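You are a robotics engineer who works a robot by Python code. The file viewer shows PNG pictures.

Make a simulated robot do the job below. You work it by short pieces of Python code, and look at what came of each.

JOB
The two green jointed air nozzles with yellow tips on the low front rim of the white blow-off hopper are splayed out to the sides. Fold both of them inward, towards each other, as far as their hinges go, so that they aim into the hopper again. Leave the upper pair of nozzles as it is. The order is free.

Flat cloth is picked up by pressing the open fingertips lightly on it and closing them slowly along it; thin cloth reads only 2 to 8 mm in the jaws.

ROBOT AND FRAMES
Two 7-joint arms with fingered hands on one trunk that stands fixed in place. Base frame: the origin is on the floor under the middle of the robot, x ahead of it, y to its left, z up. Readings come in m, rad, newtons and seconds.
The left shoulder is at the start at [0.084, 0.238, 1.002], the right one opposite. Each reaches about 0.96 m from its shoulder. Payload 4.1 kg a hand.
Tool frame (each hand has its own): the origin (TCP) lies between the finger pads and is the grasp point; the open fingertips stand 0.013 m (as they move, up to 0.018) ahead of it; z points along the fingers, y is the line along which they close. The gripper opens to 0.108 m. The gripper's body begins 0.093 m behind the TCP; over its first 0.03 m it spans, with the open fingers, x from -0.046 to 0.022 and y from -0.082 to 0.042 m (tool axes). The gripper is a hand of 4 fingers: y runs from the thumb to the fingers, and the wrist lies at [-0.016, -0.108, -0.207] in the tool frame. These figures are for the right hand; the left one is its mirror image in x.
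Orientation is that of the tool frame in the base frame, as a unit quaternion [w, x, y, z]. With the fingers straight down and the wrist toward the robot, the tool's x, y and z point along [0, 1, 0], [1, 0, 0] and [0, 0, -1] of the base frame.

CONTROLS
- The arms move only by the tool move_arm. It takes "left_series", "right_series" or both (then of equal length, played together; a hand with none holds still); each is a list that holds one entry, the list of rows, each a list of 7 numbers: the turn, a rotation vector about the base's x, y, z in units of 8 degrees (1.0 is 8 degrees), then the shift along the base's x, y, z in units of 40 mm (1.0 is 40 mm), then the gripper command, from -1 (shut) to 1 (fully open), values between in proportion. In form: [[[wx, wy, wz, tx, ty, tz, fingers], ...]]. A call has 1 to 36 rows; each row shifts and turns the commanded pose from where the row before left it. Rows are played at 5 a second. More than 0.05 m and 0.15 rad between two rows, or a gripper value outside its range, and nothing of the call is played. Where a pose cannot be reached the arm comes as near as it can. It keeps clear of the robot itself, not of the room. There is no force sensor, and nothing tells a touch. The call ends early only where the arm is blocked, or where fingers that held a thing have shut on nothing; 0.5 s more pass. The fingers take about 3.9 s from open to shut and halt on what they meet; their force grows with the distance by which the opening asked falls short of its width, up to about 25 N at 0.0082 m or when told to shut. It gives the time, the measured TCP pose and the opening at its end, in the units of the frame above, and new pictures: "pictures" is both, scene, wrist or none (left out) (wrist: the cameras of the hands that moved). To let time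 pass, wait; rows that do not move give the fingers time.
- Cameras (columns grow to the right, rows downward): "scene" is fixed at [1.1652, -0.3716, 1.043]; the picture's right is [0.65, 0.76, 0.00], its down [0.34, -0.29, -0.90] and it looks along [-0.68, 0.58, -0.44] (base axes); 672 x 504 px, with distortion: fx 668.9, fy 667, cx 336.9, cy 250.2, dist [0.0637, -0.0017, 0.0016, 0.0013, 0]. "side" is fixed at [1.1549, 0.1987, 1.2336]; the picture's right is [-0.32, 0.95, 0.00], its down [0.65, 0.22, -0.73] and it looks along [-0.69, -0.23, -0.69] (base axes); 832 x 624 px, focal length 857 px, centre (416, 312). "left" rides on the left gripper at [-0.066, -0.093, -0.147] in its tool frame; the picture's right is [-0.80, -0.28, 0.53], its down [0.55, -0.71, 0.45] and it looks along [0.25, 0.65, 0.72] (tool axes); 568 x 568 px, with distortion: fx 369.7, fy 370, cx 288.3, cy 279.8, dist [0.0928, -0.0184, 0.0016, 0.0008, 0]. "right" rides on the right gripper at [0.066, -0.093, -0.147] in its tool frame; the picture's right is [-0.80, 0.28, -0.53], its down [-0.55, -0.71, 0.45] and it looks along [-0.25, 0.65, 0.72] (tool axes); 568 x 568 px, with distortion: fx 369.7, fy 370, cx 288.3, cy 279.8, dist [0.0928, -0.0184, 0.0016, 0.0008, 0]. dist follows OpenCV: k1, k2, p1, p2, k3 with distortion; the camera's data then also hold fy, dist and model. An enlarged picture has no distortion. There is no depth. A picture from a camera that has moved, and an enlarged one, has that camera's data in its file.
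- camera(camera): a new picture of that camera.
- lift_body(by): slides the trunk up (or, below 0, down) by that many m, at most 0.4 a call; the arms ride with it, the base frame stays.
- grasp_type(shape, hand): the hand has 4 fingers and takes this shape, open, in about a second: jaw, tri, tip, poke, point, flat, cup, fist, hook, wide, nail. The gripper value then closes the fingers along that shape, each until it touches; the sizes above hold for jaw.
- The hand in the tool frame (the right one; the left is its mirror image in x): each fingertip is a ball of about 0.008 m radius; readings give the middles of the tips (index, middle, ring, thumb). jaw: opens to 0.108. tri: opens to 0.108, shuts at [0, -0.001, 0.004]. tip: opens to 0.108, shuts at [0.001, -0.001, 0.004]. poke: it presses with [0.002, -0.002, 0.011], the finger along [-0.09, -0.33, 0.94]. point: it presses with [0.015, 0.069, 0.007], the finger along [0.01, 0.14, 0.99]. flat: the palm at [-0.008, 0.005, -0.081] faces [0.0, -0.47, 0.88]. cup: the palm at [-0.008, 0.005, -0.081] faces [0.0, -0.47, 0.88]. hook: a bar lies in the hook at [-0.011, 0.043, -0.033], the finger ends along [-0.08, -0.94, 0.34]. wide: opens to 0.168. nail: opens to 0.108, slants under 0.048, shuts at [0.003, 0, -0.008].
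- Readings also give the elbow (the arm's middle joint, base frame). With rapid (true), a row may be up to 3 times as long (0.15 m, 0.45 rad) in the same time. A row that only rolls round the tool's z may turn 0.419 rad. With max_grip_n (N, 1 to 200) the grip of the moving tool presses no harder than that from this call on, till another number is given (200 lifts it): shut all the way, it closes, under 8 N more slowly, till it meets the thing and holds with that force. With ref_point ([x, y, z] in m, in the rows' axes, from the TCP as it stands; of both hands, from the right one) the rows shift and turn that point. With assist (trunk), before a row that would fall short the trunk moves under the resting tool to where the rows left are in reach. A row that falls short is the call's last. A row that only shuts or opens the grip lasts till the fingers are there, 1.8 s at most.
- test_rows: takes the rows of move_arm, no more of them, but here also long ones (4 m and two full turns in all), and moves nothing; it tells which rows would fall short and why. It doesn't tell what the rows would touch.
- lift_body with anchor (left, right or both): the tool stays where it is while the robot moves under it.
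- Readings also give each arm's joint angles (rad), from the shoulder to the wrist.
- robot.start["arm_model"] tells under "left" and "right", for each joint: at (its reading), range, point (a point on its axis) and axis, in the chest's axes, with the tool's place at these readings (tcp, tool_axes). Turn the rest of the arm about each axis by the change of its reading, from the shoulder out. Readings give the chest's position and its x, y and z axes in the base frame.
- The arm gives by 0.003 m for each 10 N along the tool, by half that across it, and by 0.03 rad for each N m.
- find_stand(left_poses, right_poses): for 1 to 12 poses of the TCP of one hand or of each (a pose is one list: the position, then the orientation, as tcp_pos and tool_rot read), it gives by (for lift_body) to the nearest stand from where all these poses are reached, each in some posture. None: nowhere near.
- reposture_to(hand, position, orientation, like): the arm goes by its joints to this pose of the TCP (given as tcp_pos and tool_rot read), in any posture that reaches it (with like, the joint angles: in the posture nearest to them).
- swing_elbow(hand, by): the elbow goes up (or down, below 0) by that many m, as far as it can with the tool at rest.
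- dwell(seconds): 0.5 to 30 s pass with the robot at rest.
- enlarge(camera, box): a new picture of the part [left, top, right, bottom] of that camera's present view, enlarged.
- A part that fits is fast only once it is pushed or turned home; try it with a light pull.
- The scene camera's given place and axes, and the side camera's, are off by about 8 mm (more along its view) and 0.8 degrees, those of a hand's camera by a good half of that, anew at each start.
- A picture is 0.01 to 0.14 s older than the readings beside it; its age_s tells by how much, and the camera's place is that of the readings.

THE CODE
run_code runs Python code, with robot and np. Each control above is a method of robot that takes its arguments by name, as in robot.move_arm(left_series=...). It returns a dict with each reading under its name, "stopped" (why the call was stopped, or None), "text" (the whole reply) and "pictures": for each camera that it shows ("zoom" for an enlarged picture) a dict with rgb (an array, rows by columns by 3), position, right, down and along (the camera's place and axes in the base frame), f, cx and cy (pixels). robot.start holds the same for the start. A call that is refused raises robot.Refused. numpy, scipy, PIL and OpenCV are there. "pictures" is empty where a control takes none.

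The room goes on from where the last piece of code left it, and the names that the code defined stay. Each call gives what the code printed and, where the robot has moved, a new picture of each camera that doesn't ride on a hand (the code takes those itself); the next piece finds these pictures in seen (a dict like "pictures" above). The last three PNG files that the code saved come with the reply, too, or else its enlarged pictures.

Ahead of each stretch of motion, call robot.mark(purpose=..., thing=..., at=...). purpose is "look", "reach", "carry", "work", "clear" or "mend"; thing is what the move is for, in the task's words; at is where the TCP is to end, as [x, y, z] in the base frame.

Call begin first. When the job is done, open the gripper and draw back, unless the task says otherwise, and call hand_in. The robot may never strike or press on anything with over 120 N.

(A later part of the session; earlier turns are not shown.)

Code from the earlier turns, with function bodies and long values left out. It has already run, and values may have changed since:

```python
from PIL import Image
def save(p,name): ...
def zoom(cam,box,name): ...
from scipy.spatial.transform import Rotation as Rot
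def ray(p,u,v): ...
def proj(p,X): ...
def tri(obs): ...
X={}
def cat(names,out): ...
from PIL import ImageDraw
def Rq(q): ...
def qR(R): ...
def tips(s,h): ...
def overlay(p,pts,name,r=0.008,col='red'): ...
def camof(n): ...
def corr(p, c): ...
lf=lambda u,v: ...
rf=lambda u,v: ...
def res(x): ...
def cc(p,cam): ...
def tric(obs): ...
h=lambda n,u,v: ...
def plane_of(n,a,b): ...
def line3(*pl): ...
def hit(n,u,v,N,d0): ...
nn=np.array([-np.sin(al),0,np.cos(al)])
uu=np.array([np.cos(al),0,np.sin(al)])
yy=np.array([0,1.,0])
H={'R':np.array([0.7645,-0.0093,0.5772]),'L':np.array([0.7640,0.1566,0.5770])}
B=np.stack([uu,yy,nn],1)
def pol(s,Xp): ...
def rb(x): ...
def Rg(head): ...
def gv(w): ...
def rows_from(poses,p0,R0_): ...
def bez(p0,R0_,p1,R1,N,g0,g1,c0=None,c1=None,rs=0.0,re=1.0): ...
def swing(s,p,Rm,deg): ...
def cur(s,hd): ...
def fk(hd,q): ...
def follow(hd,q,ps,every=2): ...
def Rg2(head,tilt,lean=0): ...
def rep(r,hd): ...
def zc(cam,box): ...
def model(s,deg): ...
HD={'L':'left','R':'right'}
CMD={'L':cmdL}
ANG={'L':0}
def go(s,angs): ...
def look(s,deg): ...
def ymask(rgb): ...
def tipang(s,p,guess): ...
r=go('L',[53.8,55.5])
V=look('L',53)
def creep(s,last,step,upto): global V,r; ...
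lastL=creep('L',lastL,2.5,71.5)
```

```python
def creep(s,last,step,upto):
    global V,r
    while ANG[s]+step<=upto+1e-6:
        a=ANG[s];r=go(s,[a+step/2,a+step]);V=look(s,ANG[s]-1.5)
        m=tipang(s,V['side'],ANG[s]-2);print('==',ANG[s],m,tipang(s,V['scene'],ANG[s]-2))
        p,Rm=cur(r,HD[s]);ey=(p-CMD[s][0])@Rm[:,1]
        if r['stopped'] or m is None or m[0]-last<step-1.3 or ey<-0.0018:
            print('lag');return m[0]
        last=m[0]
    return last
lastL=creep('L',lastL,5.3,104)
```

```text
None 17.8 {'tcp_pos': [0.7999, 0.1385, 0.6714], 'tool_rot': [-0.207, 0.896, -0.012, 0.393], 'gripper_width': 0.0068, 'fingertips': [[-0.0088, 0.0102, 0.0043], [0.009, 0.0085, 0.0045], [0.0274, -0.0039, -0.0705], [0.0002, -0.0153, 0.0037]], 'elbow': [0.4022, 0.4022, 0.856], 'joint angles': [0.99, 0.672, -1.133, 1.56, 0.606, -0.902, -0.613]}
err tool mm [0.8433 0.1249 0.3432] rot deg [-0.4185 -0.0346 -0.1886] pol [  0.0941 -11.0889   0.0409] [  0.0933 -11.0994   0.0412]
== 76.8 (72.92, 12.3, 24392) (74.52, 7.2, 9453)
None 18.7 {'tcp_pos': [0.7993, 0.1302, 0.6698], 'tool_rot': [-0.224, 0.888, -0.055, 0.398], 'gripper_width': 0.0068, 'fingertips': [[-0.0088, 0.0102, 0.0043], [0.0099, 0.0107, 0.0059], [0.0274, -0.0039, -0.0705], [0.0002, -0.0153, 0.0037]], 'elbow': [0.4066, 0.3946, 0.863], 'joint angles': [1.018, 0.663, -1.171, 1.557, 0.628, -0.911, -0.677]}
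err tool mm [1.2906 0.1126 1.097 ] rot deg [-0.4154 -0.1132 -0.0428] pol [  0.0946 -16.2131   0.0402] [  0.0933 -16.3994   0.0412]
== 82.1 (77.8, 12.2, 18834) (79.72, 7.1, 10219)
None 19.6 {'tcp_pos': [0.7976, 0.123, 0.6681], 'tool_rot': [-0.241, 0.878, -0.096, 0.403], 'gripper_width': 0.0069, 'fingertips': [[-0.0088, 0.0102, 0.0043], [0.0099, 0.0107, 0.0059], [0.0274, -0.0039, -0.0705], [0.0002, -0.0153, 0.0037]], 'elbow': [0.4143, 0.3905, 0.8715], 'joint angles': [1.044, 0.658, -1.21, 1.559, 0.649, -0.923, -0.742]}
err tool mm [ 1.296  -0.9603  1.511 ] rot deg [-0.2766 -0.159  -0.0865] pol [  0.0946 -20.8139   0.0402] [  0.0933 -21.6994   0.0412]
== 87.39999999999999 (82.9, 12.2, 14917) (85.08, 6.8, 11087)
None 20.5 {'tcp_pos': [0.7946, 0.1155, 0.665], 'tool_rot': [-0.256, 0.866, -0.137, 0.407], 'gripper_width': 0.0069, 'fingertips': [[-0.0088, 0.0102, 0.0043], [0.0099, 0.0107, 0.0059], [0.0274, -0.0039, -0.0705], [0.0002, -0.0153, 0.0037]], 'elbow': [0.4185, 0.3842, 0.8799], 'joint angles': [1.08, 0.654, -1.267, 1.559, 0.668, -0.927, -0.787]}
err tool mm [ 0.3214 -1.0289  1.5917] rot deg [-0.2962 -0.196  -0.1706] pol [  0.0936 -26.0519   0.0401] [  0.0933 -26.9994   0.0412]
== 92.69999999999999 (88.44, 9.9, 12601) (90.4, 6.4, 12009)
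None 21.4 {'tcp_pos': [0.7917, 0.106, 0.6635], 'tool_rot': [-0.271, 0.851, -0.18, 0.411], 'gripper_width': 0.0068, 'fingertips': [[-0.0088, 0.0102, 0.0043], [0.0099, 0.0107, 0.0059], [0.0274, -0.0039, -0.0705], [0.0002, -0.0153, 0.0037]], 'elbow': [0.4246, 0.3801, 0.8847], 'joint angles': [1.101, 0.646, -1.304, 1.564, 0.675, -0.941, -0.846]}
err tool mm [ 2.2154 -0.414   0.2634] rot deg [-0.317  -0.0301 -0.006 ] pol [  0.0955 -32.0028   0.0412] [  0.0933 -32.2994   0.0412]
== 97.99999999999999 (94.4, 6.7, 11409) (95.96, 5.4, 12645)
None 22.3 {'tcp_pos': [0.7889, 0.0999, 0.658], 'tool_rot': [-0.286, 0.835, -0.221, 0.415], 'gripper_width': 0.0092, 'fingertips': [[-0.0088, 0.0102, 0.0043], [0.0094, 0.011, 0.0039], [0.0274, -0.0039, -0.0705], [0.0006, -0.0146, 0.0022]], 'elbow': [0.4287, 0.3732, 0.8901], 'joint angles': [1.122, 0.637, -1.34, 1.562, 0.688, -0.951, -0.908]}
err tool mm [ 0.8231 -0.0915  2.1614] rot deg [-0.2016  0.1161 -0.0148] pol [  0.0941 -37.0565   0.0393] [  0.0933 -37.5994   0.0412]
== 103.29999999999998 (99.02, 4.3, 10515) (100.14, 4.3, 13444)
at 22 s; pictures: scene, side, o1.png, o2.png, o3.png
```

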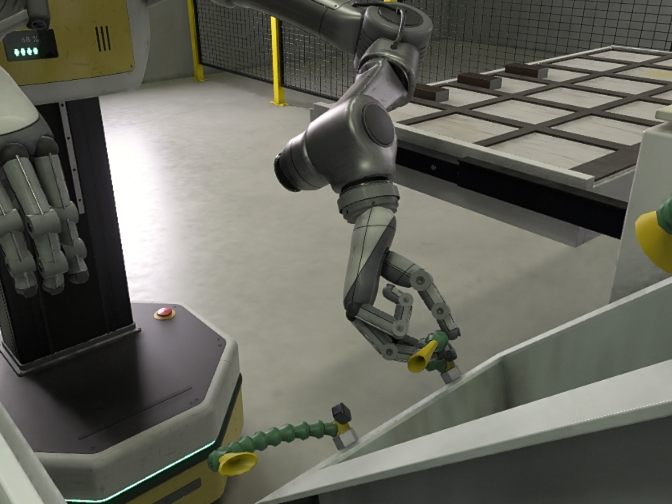

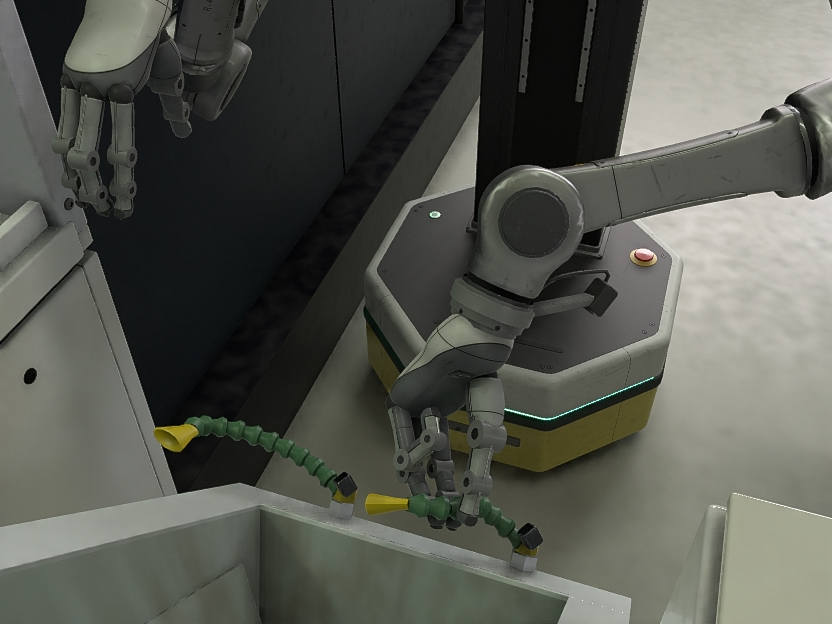

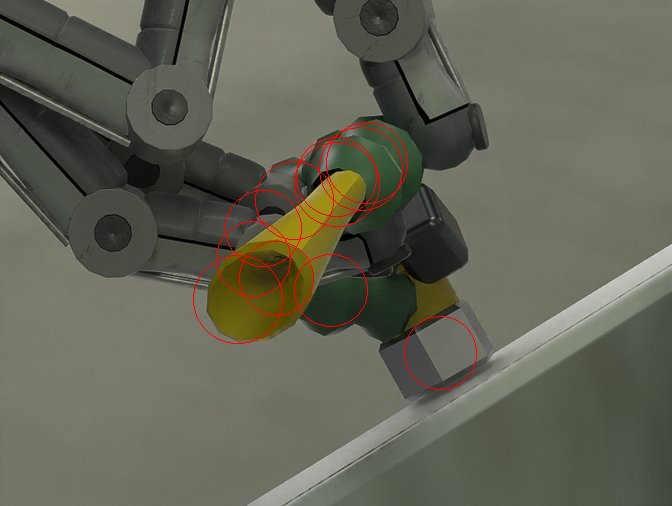

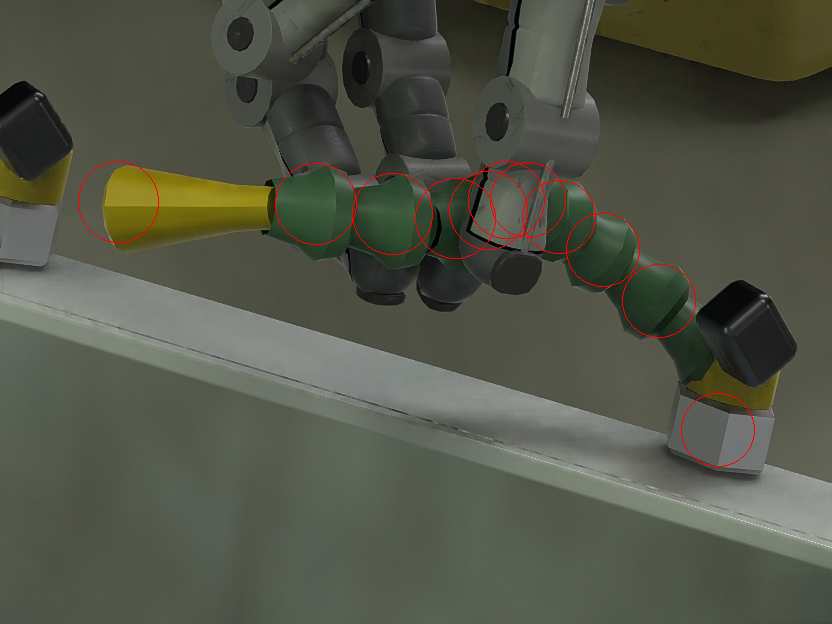

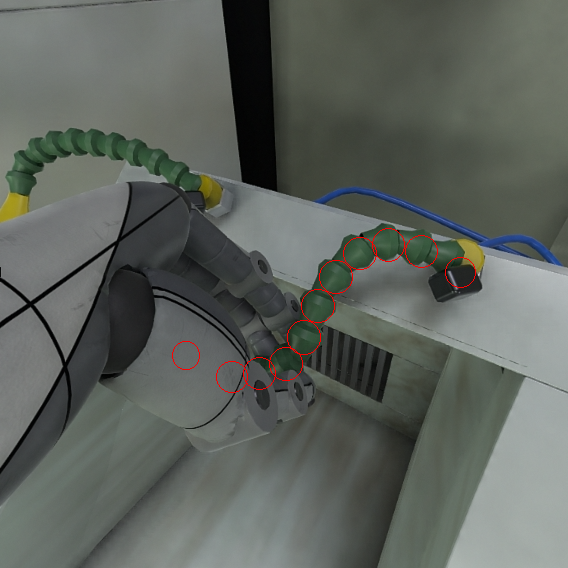

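```python
bx=[350,440,560,598]
A0=zc('side',bx)
lastL=creep('L',lastL,2.5,106)
A1=zc('side',bx);print(tipang('L',A0,100),tipang('L',A1,100))
```

```text
None 23.2 {'tcp_pos': [0.7878, 0.0996, 0.6583], 'tool_rot': [-0.293, 0.829, -0.237, 0.414], 'gripper_width': 0.0074, 'fingertips': [[-0.0088, 0.0102, 0.0043], [0.0095, 0.0095, 0.0041], [0.0274, -0.0039, -0.0705], [-0.0002, -0.016, 0.0032]], 'elbow': [0.4285, 0.3705, 0.8935], 'joint angles': [1.133, 0.632, -1.354, 1.559, 0.696, -0.958, -0.935]}
err tool mm [ 0.5128 -3.7177  2.5456] rot deg [-0.1225 -0.2778 -0.2869] pol [  0.0938 -37.4089   0.0403] [  0.0933 -40.0994   0.0412]
== 105.79999999999998 (99.0, 4.3, 10259) (100.14, 4.6, 13996)
lag
(99.02, 4.3, 10793) (99.04, 4.2, 10779)
at 23 s; pictures: scene, side, o1.png, o2.png, o3.png
```

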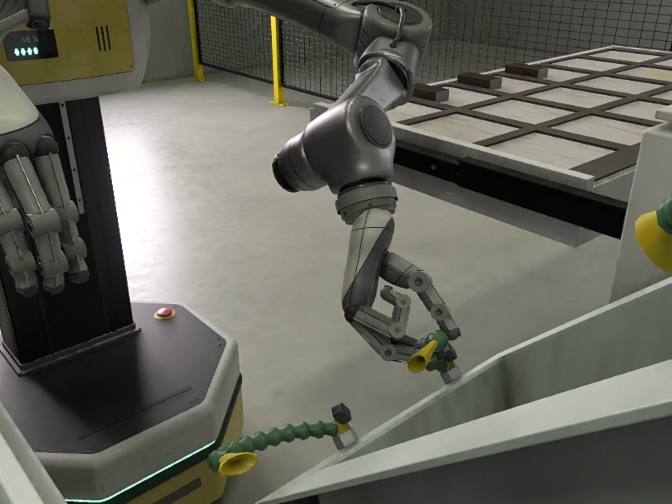

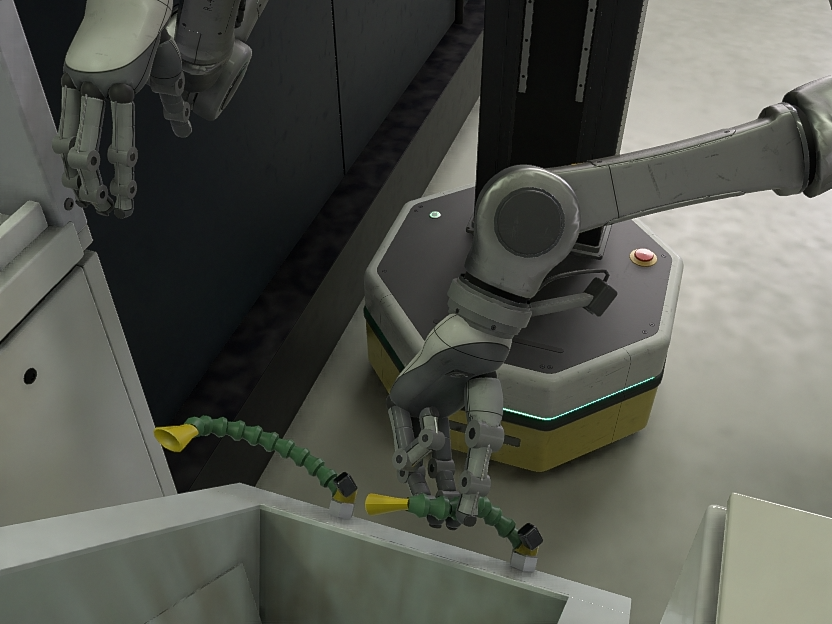

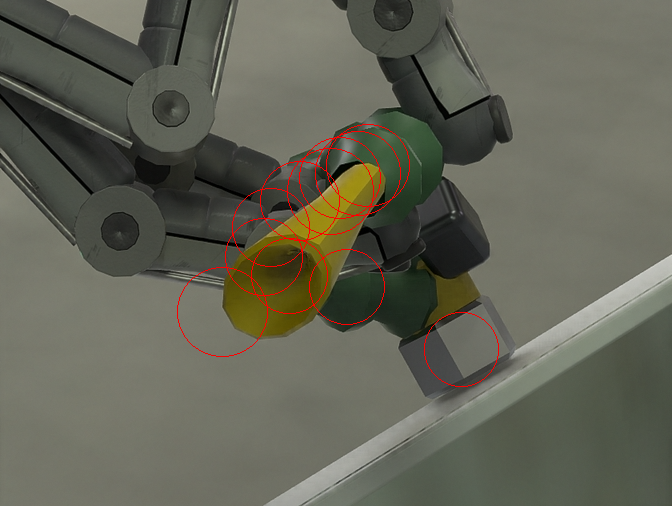

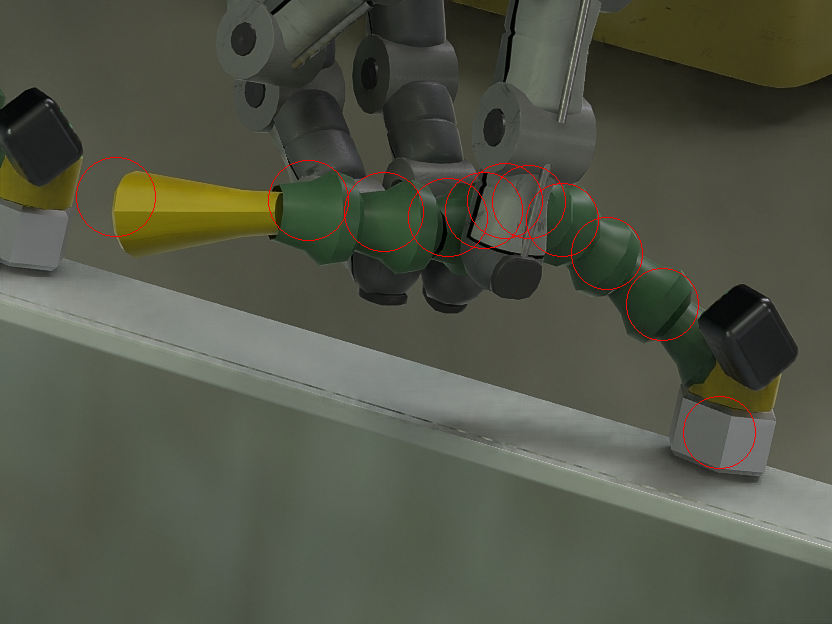

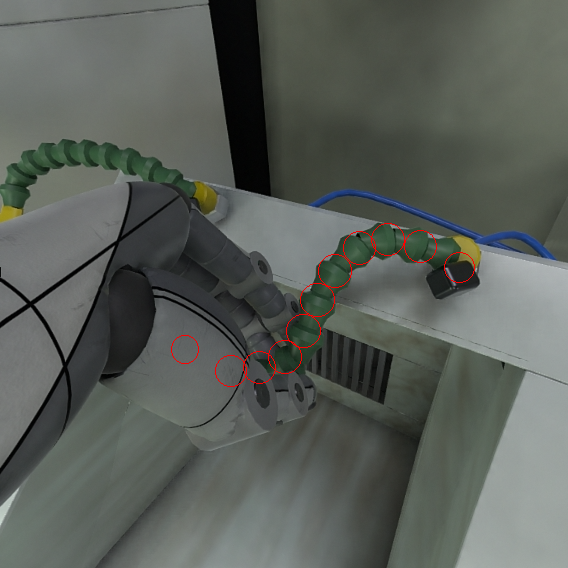

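```python
def onplane(n,u,v,s,hgt):return hit(n,u,v,nn,nn@H[s]+hgt)
FAN={'L':[onplane('hL',107,216,'L',0.0335),onplane('hL',47,276,'L',0.0335),onplane('hL',118,311,'L',0.042),onplane('hL',141,283,'L',0.042)],
'R':[onplane('hR',445,229,'R',0.032),onplane('hR',509,286,'R',0.032),onplane('hR',436,326,'R',0.040),onplane('hR',406,299,'R',0.040)]}
def plan(extra=[],name='plan.png',aR=100):
    im=Image.new('RGB',(1300,800),'white');d=ImageDraw.Draw(im);sc=3500
    f=lambda p:(800-(p[1]-0.0)*sc,700-((p-H['L'])@uu)*sc)
    for s,a,col in(('L',-100,'green'),('R',aR,'blue'),('R',50,'lightblue')):
        for p in model(s,a)+[H[s],swing(s,X[s+'neck'],np.eye(3),a)[0]]:
            u,v=f(p);rr=0.009*sc;d.ellipse([u-rr,v-rr,u+rr,v+rr],outline=col)
        d.polygon([f(swing(s,p,np.eye(3),a)[0]) for p in FAN[s]],outline='orange')
    for p,col in extra:
        u,v=f(p);rr=0.008*sc;d.ellipse([u-rr,v-rr,u+rr,v+rr],outline=col);d.text((u-10,v-5),'%.0f'%(1e3*(p-H['L'])@nn),fill=col)
    im.save(name)
X['Rb10']=tric([('dR',187,160),('hR',412,338)])[0];print(pol('R',X['Rb10']))
RR=Rg2(18,22);ex=[(p,'red') for p in tips(r,'left')]
p,Rm=swing('R',X['Rb6']+0.003*RR[:,2],RR,102)
ex+=[(p+Rm@np.array(t),'black') for t in([0.009,0.011,0.004],[-0.009,0.011,0.004],[0,-0.015,0.004],[0.009,0.022,-0.005],[-0.009,0.025,-0.002],[0.009,0.04,-0.03],[-0.009,0.05,-0.02])]
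plan(ex)
```

```text
[  0.1457 -74.2465   0.0415]
at 23 s; pictures: plan.png
```

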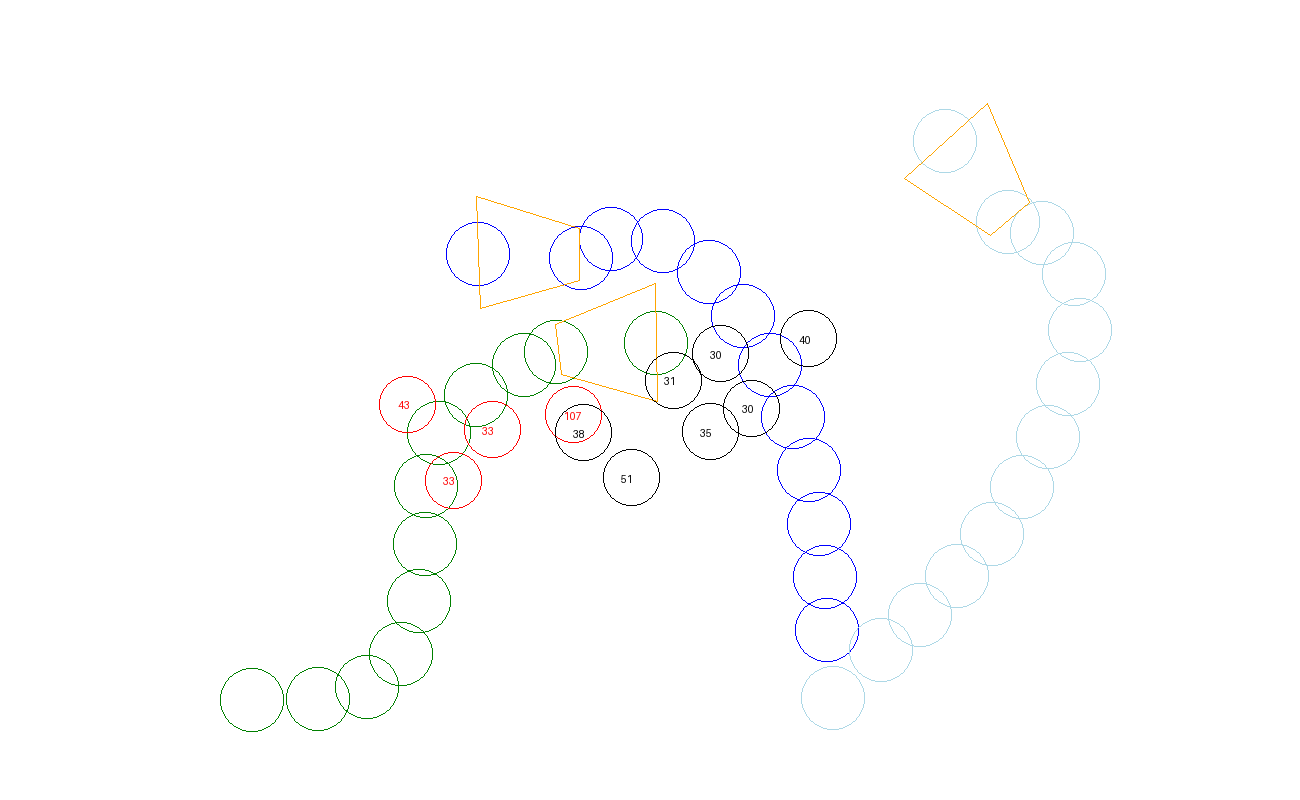

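```python
pe=np.array([0.665,0.235,0.785]);Re=Rg2(-45,30)
robot.mark(purpose='clear',thing='left green air nozzle',at=[float(v) for v in pe])
p0,R0_=CMD['L'];zz=R0_[:,2];g=gv(0.045)
p1=p0-0.03*zz
ps=[(p0,R0_,g),(p0-0.006*zz,R0_,g),(p0-0.016*zz,R0_,g),(p1,R0_,g)]
w=Rot.from_matrix(Re@R0_.T).as_rotvec();c0=p1-0.06*zz;c1=pe-np.array([-0.02,0.07,0.02]);N=12
for i in range(1,N+1):
    t=i/N;s=t+0.8*t*t*(1-t);q=t*t*(3-2*t)
    ps.append(((1-s)**3*p1+3*(1-s)**2*s*c0+3*(1-s)*s*s*c1+s**3*pe,Rot.from_rotvec(w*q).as_matrix()@R0_,g+(1-g)*t))
follow('left',r['left_joint angles'],ps,3)
r=robot.move_arm(left_series=rows_from(ps,p0,R0_));CMD['L']=(pe,Re);rep(r,'left')
A2=zc('side',bx);print(tipang('L',A2,100))
```

```text
0 [ 1.12  0.62 -1.36  1.55  0.69 -0.95 -0.94] elbow [0.43 0.37 0.89] wrist [0.639 0.104 0.839]
3 [ 1.12  0.65 -1.35  1.66  0.66 -1.02 -0.88] elbow [0.427 0.379 0.893] wrist [0.614 0.095 0.854]
6 [ 1.07  0.71 -1.26  1.84  0.59 -1.14 -0.63] elbow [0.412 0.405 0.887] wrist [0.575 0.105 0.885]
9 [ 0.93  0.81 -1.05  2.01  0.51 -1.25 -0.22] elbow [0.378 0.449 0.869] wrist [0.543 0.156 0.924]
12 [ 0.79  0.87 -0.84  2.12  0.47 -1.34  0.16] elbow [0.34  0.481 0.851] wrist [0.521 0.211 0.952]
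15 [ 0.73  0.9  -0.73  2.15  0.46 -1.37  0.32] elbow [0.321 0.495 0.843] wrist [0.512 0.24  0.962]
Traceback (most recent call last):
  File "code26", line 11, in <module>
    r=robot.move_arm(left_series=rows_from(ps,p0,R0_));CMD['L']=(pe,Re);rep(r,'left')
Refused: row 8 steps farther than a row can; nothing moved
at 23 s; pictures: scene, side
```

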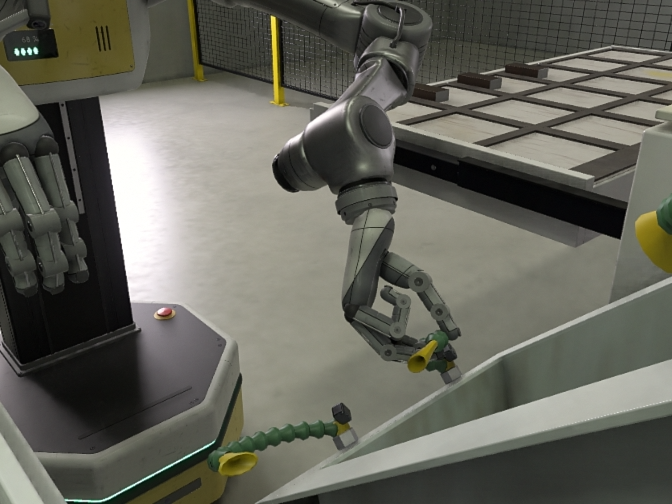

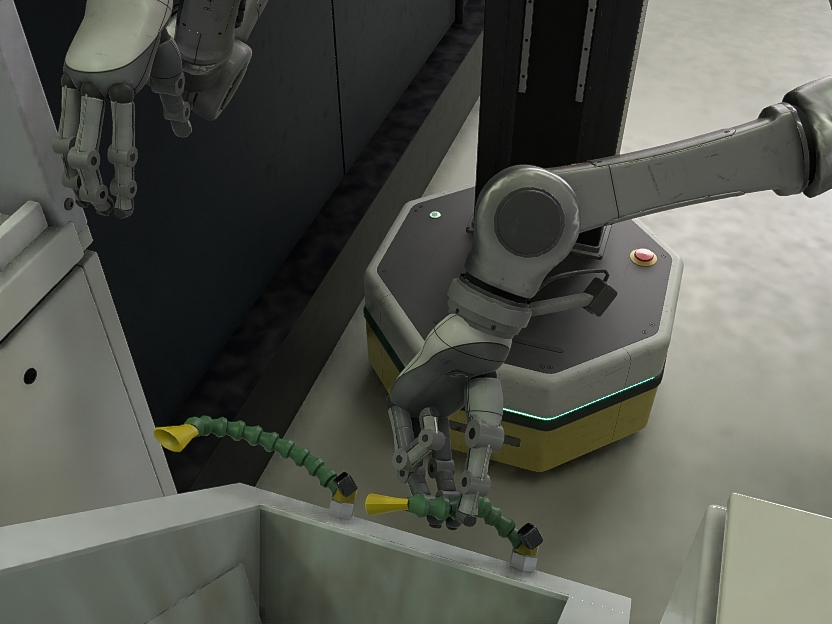

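```python
pe=np.array([0.69,0.205,0.775]);Re=Rg2(-50,32)
robot.mark(purpose='clear',thing='left green air nozzle',at=[float(v) for v in pe])
ps=[(p0,R0_,g),(p0-0.006*zz,R0_,g),(p0-0.016*zz,R0_,g),(p1,R0_,g)]
w=Rot.from_matrix(Re@R0_.T).as_rotvec();c0=p1-0.065*zz;c1=pe-np.array([-0.01,0.06,0.015]);N=15
for i in range(1,N+1):
    t=i/N;s=t+0.8*t*t*(1-t);q=t*t*(3-2*t)
    ps.append(((1-s)**3*p1+3*(1-s)**2*s*c0+3*(1-s)*s*s*c1+s**3*pe,Rot.from_rotvec(w*q).as_matrix()@R0_,g+(1-g)*t))
rw=rows_from(ps,p0,R0_);print(np.linalg.norm(np.array(rw[0])[:,:3],axis=1).max()*np.radians(8))
r=robot.move_arm(left_series=rw);CMD['L']=(pe,Re);rep(r,'left')
A2=zc('side',bx);print(tipang('L',A2,100))
```

```text
0.13997735010342882
None 28.6 {'tcp_pos': [0.6898, 0.2043, 0.7753], 'tool_rot': [-0.11, 0.871, 0.404, 0.258], 'gripper_width': 0.1045, 'fingertips': [[-0.0104, 0.0598, 0.0044], [0.009, 0.0602, 0.0044], [0.0266, -0.0069, -0.0596], [0.0068, -0.0604, 0.002]], 'elbow': [0.3476, 0.4593, 0.8431], 'joint angles': [0.812, 0.81, -0.801, 2.054, 0.457, -1.41, 0.255]}
(99.06, 4.4, 10763)
at 29 s; pictures: scene, side, 110_zoom.png
```

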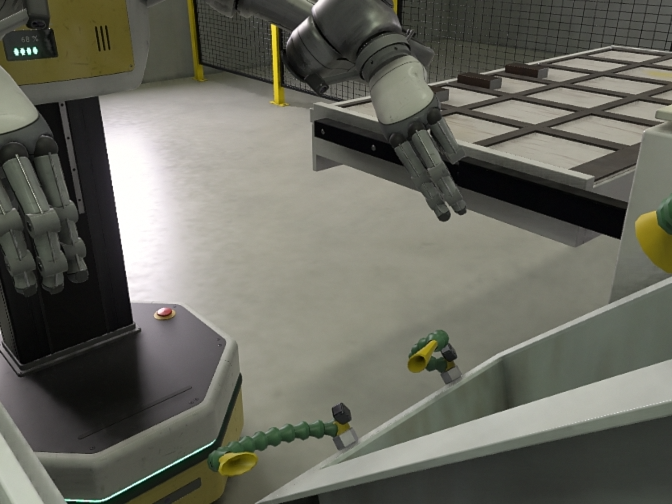

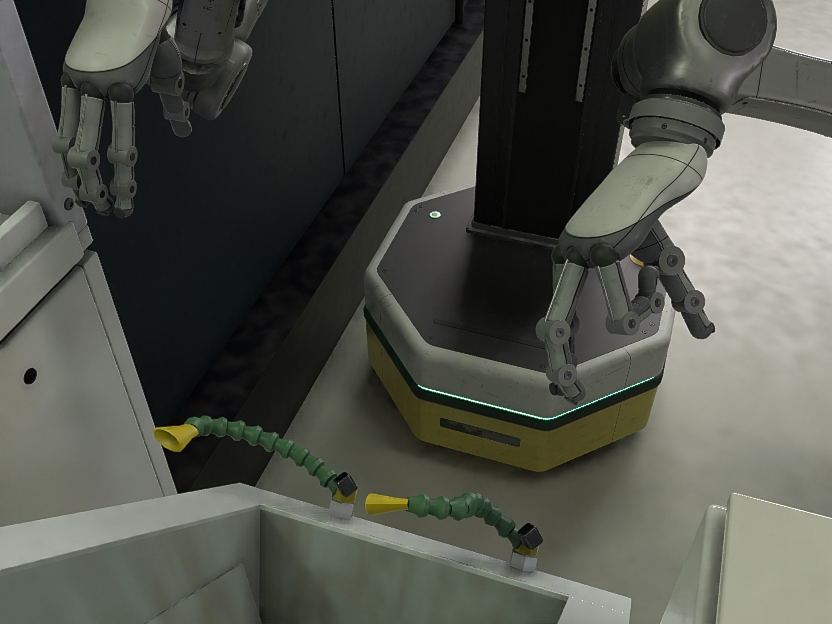

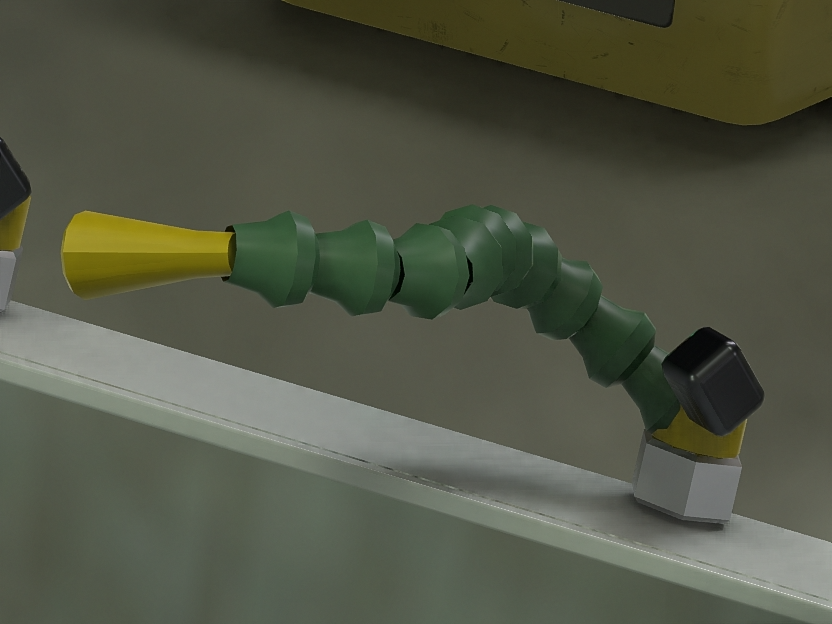

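```python
ft=np.array([0.015,0.068,-0.001])
def fpose(phi,rad=0.092,hgt=0.033):
    a=np.radians(phi);tip=H['R']+rad*(np.cos(a)*uu+np.sin(a)*yy)+hgt*nn
    Rm=Rg2(5+(phi+109)*0.68,24);return tip-Rm@ft,Rm
p0,R0_=cur(r,'right');P1=fpose(-109)
ps=bez(p0,R0_,*P1,14,1,1,c1=P1[0]+0.08*nn)+[(*fpose(a),1) for a in np.arange(-103,6,6)]
follow('right',r['right_joint angles'],ps)
for p,Rm,_ in ps[8:15]:print((p+Rm@ft-H['R'])@B)
print(robot.test_rows(right_series=rows_from(ps,p0,R0_))['text'])
```

```text
0 [ 0.68  0.41 -0.24  2.09  0.37 -1.99  0.6 ] elbow [ 0.349 -0.353  0.75 ] wrist [ 0.525 -0.24   1.018]
2 [ 0.62  0.4  -0.3   2.1   0.3  -1.9   0.6 ] elbow [ 0.331 -0.352  0.731] wrist [ 0.518 -0.227  0.986]
4 [ 0.52  0.37 -0.4   2.09  0.16 -1.74  0.62] elbow [ 0.296 -0.347  0.701] wrist [ 0.503 -0.203  0.928]
6 [ 0.4   0.33 -0.53  2.04 -0.01 -1.53  0.66] elbow [ 0.254 -0.338  0.673] wrist [ 0.484 -0.173  0.857]
8 [ 0.31  0.3  -0.62  1.92 -0.18 -1.3   0.72] elbow [ 0.22  -0.327  0.654] wrist [ 0.472 -0.149  0.79 ]
10 [ 0.28  0.27 -0.65  1.79 -0.3  -1.12  0.79] elbow [ 0.206 -0.318  0.647] wrist [ 0.474 -0.136  0.739]
12 [ 0.28  0.26 -0.66  1.69 -0.36 -1.01  0.83] elbow [ 0.206 -0.313  0.645] wrist [ 0.482 -0.134  0.713]
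14 [ 0.31  0.3  -0.67  1.69 -0.32 -1.    0.78] elbow [ 0.218 -0.326  0.653] wrist [ 0.492 -0.142  0.718]
16 [ 0.38  0.37 -0.7   1.7  -0.22 -1.    0.67] elbow [ 0.243 -0.348  0.67 ] wrist [ 0.51  -0.154  0.736]
18 [ 0.45  0.43 -0.74  1.7  -0.12 -1.01  0.56] elbow [ 0.269 -0.366  0.691] wrist [ 0.529 -0.161  0.756]
20 [ 0.54  0.48 -0.79  1.69 -0.02 -1.01  0.45] elbow [ 0.295 -0.378  0.714] wrist [ 0.549 -0.163  0.775]
22 [ 0.62  0.52 -0.84  1.68  0.06 -1.01  0.34] elbow [ 0.321 -0.384  0.738] wrist [ 0.568 -0.159  0.795]
24 [ 0.7   0.54 -0.89  1.65  0.15 -1.01  0.23] elbow [ 0.345 -0.384  0.761] wrist [ 0.586 -0.151  0.813]
26 [ 0.79  0.55 -0.94  1.62  0.23 -1.01  0.12] elbow [ 0.367 -0.38   0.784] wrist [ 0.602 -0.139  0.829]
28 [ 0.87  0.55 -1.    1.59  0.3  -1.01  0.01] elbow [ 0.387 -0.371  0.806] wrist [ 0.616 -0.123  0.843]
30 [ 0.94  0.53 -1.06  1.55  0.37 -1.01 -0.1 ] elbow [ 0.404 -0.359  0.825] wrist [ 0.627 -0.103  0.855]
32 [ 1.01  0.51 -1.11  1.51  0.43 -1.01 -0.21] elbow [ 0.419 -0.344  0.843] wrist [ 0.636 -0.082  0.863]
[-0.0082 -0.1044  0.0907]
[-0.0198 -0.0958  0.0733]
[-0.0266 -0.0905  0.0576]
[-0.0294 -0.088   0.0448]
[-0.03   -0.0871  0.0361]
[-0.03  -0.087  0.033]
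[-0.0207 -0.0896  0.033 ]
every row is in reach
right fingertips at the last pose, as now bent (base frame): [[0.81, -0.011, 0.668], [0.823, -0.013, 0.681], [0.833, -0.014, 0.697], [0.774, -0.123, 0.705]]
at 29 s; pictures: scene, side
```

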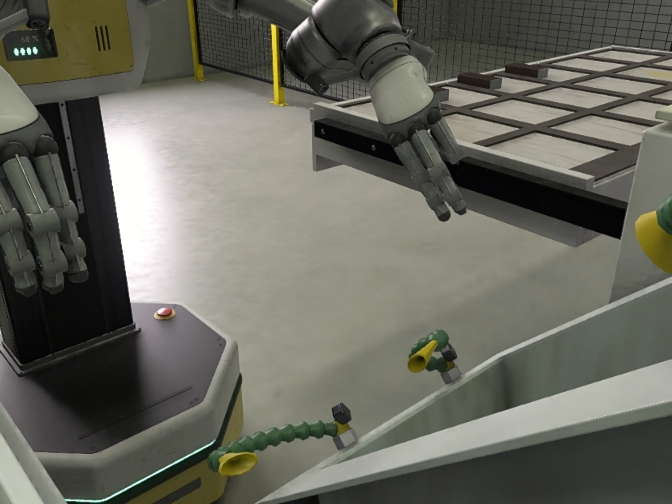

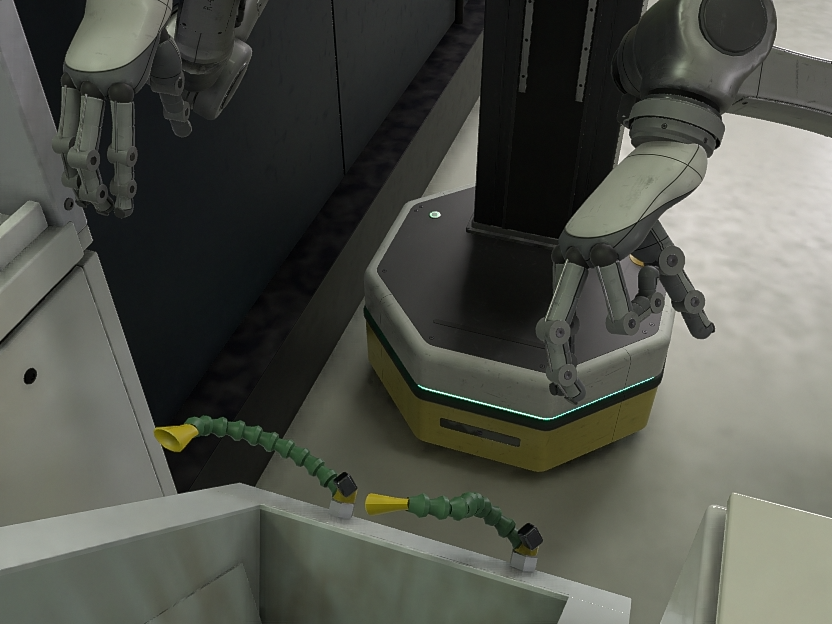

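```python
def fpose(phi,rad=0.092,hgt=0.033):
    a=np.radians(phi);tip=H['R']+rad*(np.cos(a)*uu+np.sin(a)*yy)+hgt*nn
    Rm=Rg2((phi+109)*0.6,25);return tip-Rm@ft,Rm
robot.mark(purpose='reach',thing='right green air nozzle on the low front rim',at=[float(v) for v in fpose(-109)[0]])
r=robot.grasp_type(shape='point',hand='right');print(r['right_fingertips'],r['right_gripper_width'])
p0,R0_=cur(r,'right');P1=fpose(-109)
ps=bez(p0,R0_,*P1,15,1,1,c1=P1[0]+0.08*nn)
r=robot.move_arm(right_series=rows_from(ps,p0,R0_));CMD['R']=P1;rep(r,'right');print(P1[0],qR(P1[1]))
print([(t-H['R'])@B for t in tips(r,'right')])
V=look('R',0);print(tipang('R',V['side'],0))
```

```text
[[0.0159, 0.0667, 0.0012], [-0.011, -0.0084, -0.0585], [-0.0271, -0.012, -0.0613], [0.0113, 0.0364, -0.0283]] 0.0
None 34.5 {'tcp_pos': [0.6584, -0.11, 0.5563], 'tool_rot': [0.124, 0.696, 0.697, 0.122], 'gripper_width': 0.0, 'fingertips': [[0.014, 0.0644, 0.0031], [-0.011, -0.008, -0.0603], [-0.0277, -0.0107, -0.0677], [0.0108, 0.0333, -0.0286]], 'elbow': [0.2083, -0.308, 0.6481], 'joint angles': [0.291, 0.251, -0.665, 1.684, -0.367, -1.04, 0.918]}
[ 0.6565 -0.1113  0.5546] [np.float64(0.12461045841752448), np.float64(0.6960403965668762), np.float64(0.6960403965668762), np.float64(0.12461045841752448)]
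[array([-0.0326, -0.0866,  0.0304]), array([-0.0709, -0.1116,  0.1187]), array([-0.0702, -0.1282,  0.1265]), array([-0.0472, -0.0898,  0.0723])]
(-1.22, 2.6, 10545)
at 34 s; pictures: scene, side, o1.png, o2.png, o3.png
```

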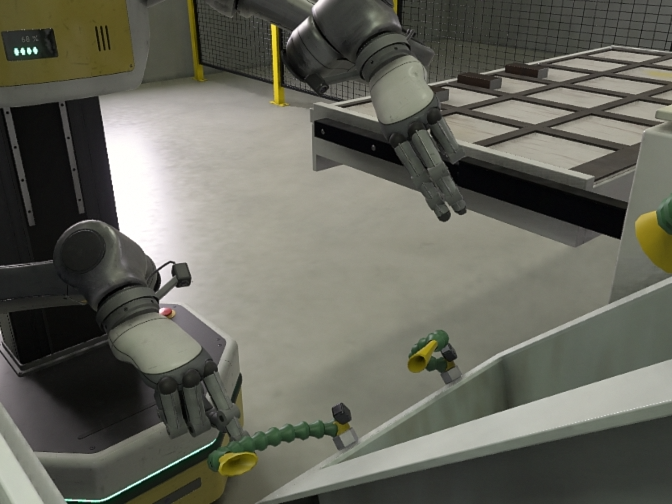

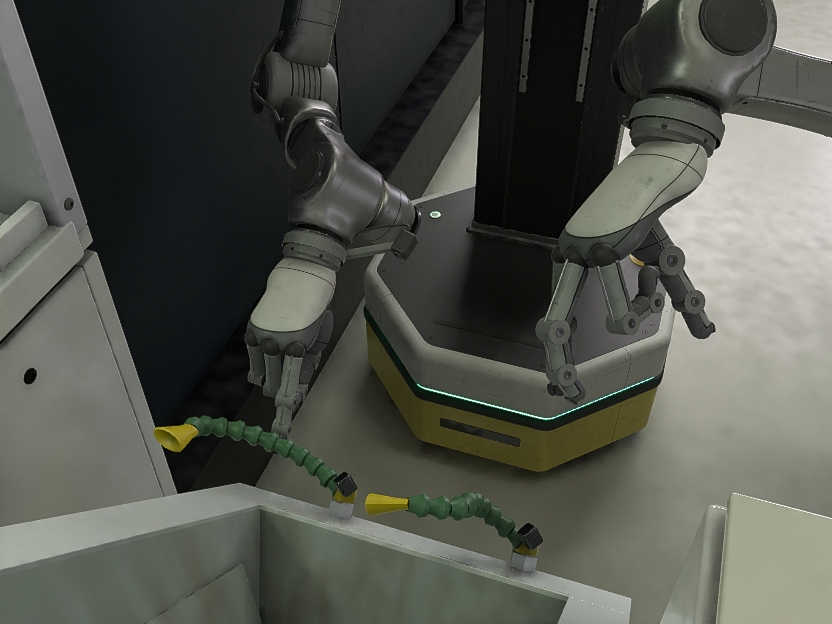

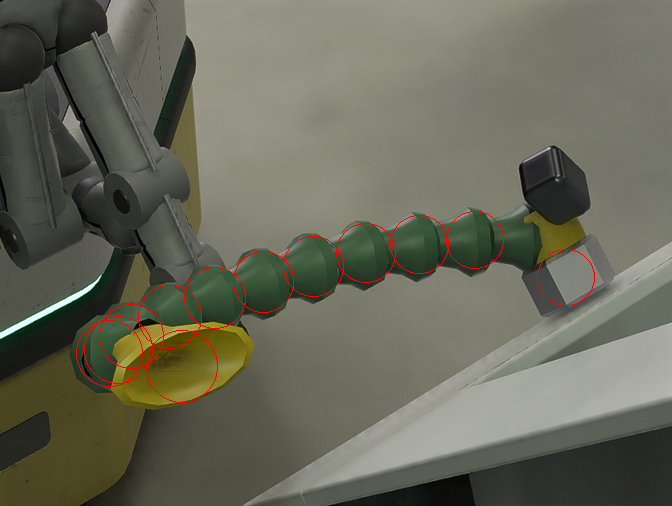

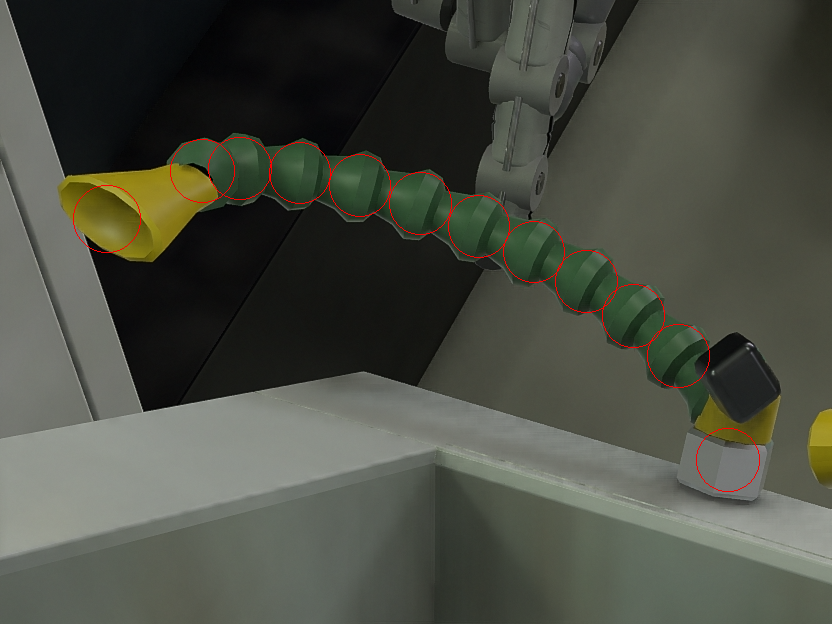

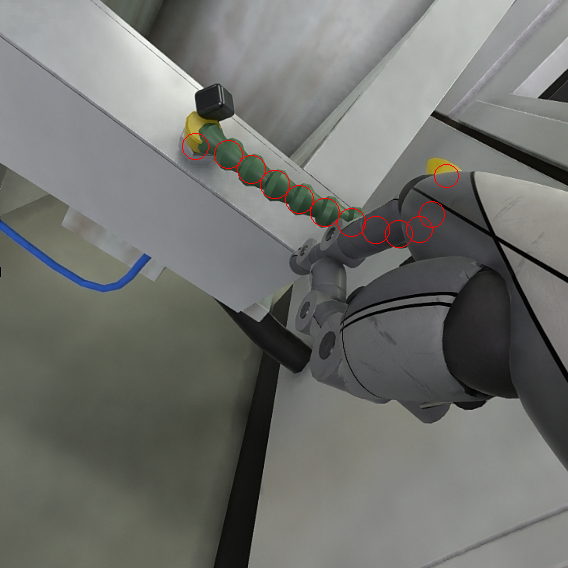

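```python
robot.mark(purpose='work',thing='right green air nozzle: fold inward to its stop',at=[float(v) for v in fpose(3)[0]])
def push(phis):
    global r
    ps=[(*fpose(a),1) for a in phis]
    r=robot.move_arm(right_series=rows_from(ps,*CMD['R']));CMD['R']=ps[-1][:2];rep(r,'right');p,Rm=cur(r,'right')
    print('err u,y,n mm',1e3*(p-CMD['R'][0])@B,'tip',pol('R',tips(r,'right')[0]))
push([-106,-102,-98,-94,-89,-83,-77,-71,-65,-59,-53,-47,-41,-35,-30,-25,-21.5,-19])
V=look('R',80);print(tipang('R',V['side'],80),tipang('R',V['scene'],80))
```

```text
None 38.6 {'tcp_pos': [0.7674, -0.0979, 0.6656], 'tool_rot': [0.295, 0.357, 0.883, -0.073], 'gripper_width': 0.1036, 'fingertips': [[0.0148, 0.0682, -0.0011], [-0.011, -0.008, -0.0603], [-0.0277, -0.0107, -0.0677], [0.0109, 0.0335, -0.0292]], 'elbow': [0.3737, -0.3596, 0.7798], 'joint angles': [0.81, 0.501, -0.932, 1.6, 0.208, -1.065, 0.188]}
err u,y,n mm [ 2.2245  0.3698 -0.713 ] tip [  0.0942 -18.2198   0.0324]
(85.0, 51.0, 44885) (84.46, 7.6, 6066)
at 39 s; pictures: scene, side, o1.png, o2.png, o3.png
```

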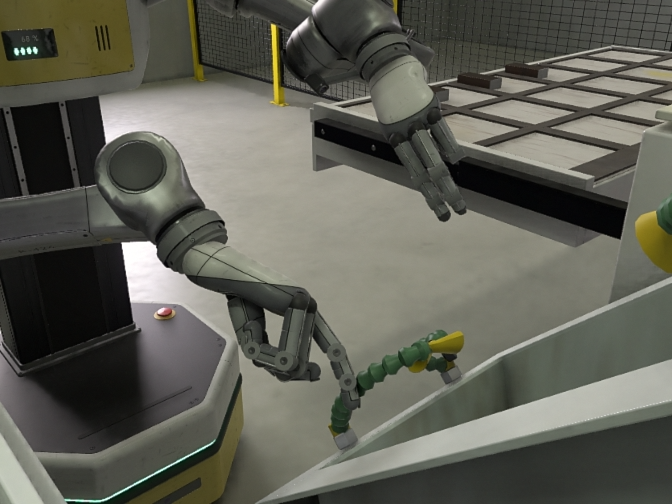

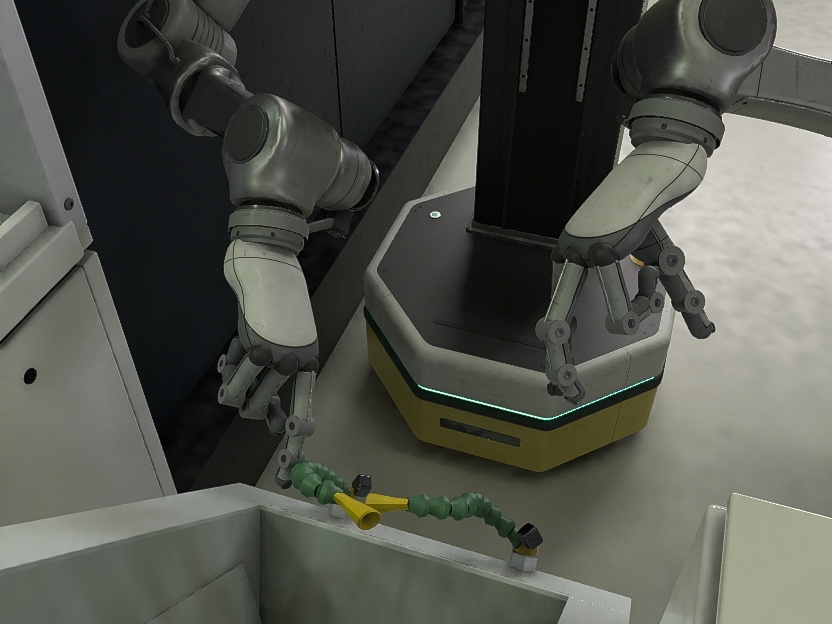

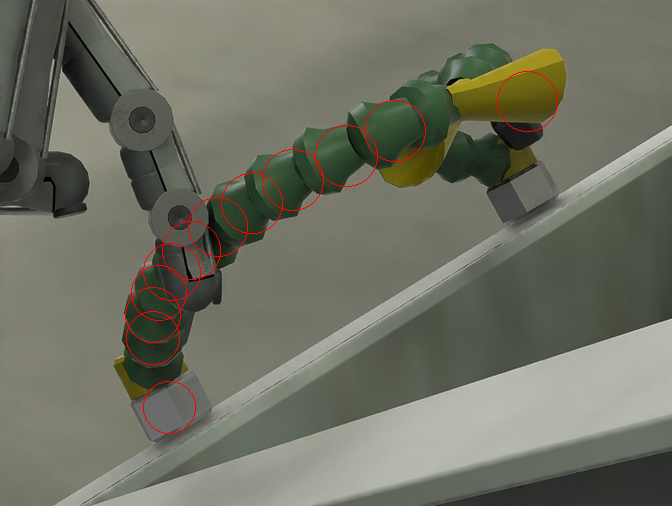

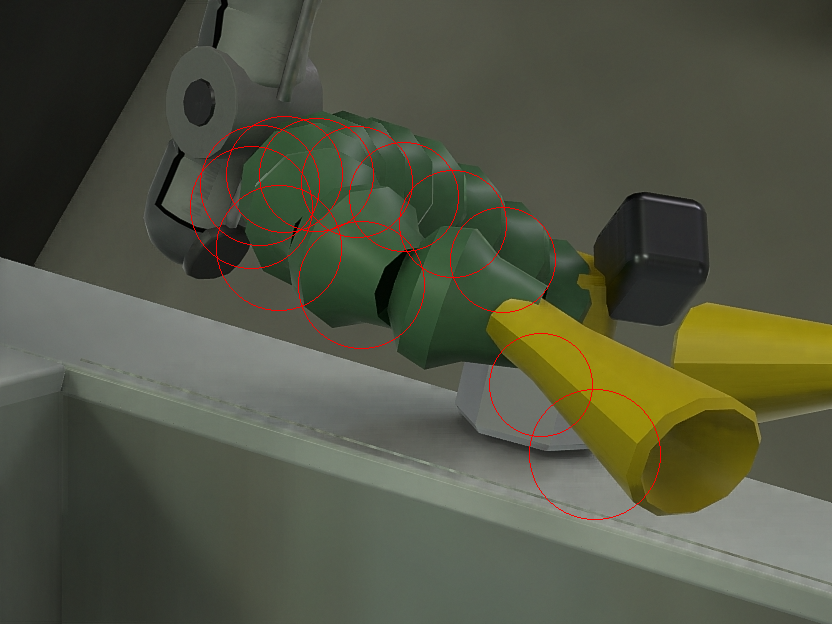

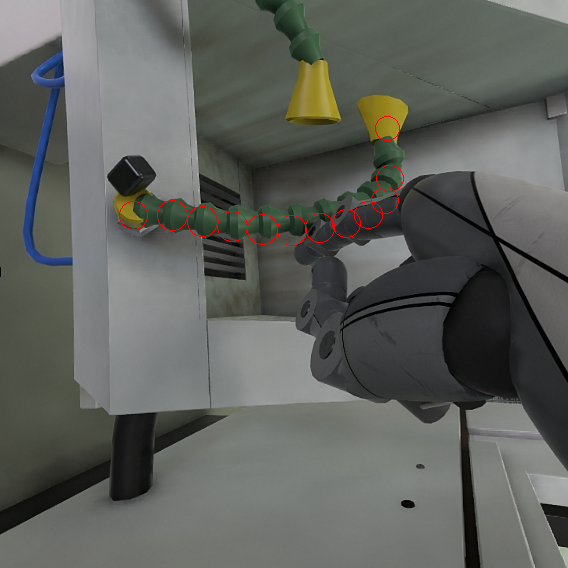

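```python
push([-16,-12,-8,-5,-3,-2])
V=look('R',100);bs=[320,300,520,450];S1=zc('scene',bs);A3=zc('side',bx);print(tipang('R',S1,100))
```

```text
None 40.2 {'tcp_pos': [0.7777, -0.074, 0.6761], 'tool_rot': [0.321, 0.284, 0.897, -0.111], 'gripper_width': 0.1036, 'fingertips': [[0.0137, 0.0648, 0.0014], [-0.011, -0.008, -0.0603], [-0.0277, -0.0107, -0.0677], [0.0109, 0.0335, -0.0292]], 'elbow': [0.3971, -0.3468, 0.8056], 'joint angles': [0.897, 0.483, -1.0, 1.557, 0.278, -1.068, 0.059]}
err u,y,n mm [ 1.1409  0.9054 -0.6486] tip [ 0.0929 -3.9967  0.0314]
(118.84, 1.7, 5513)
at 40 s; pictures: scene, side, o1.png, o2.png, o3.png
```

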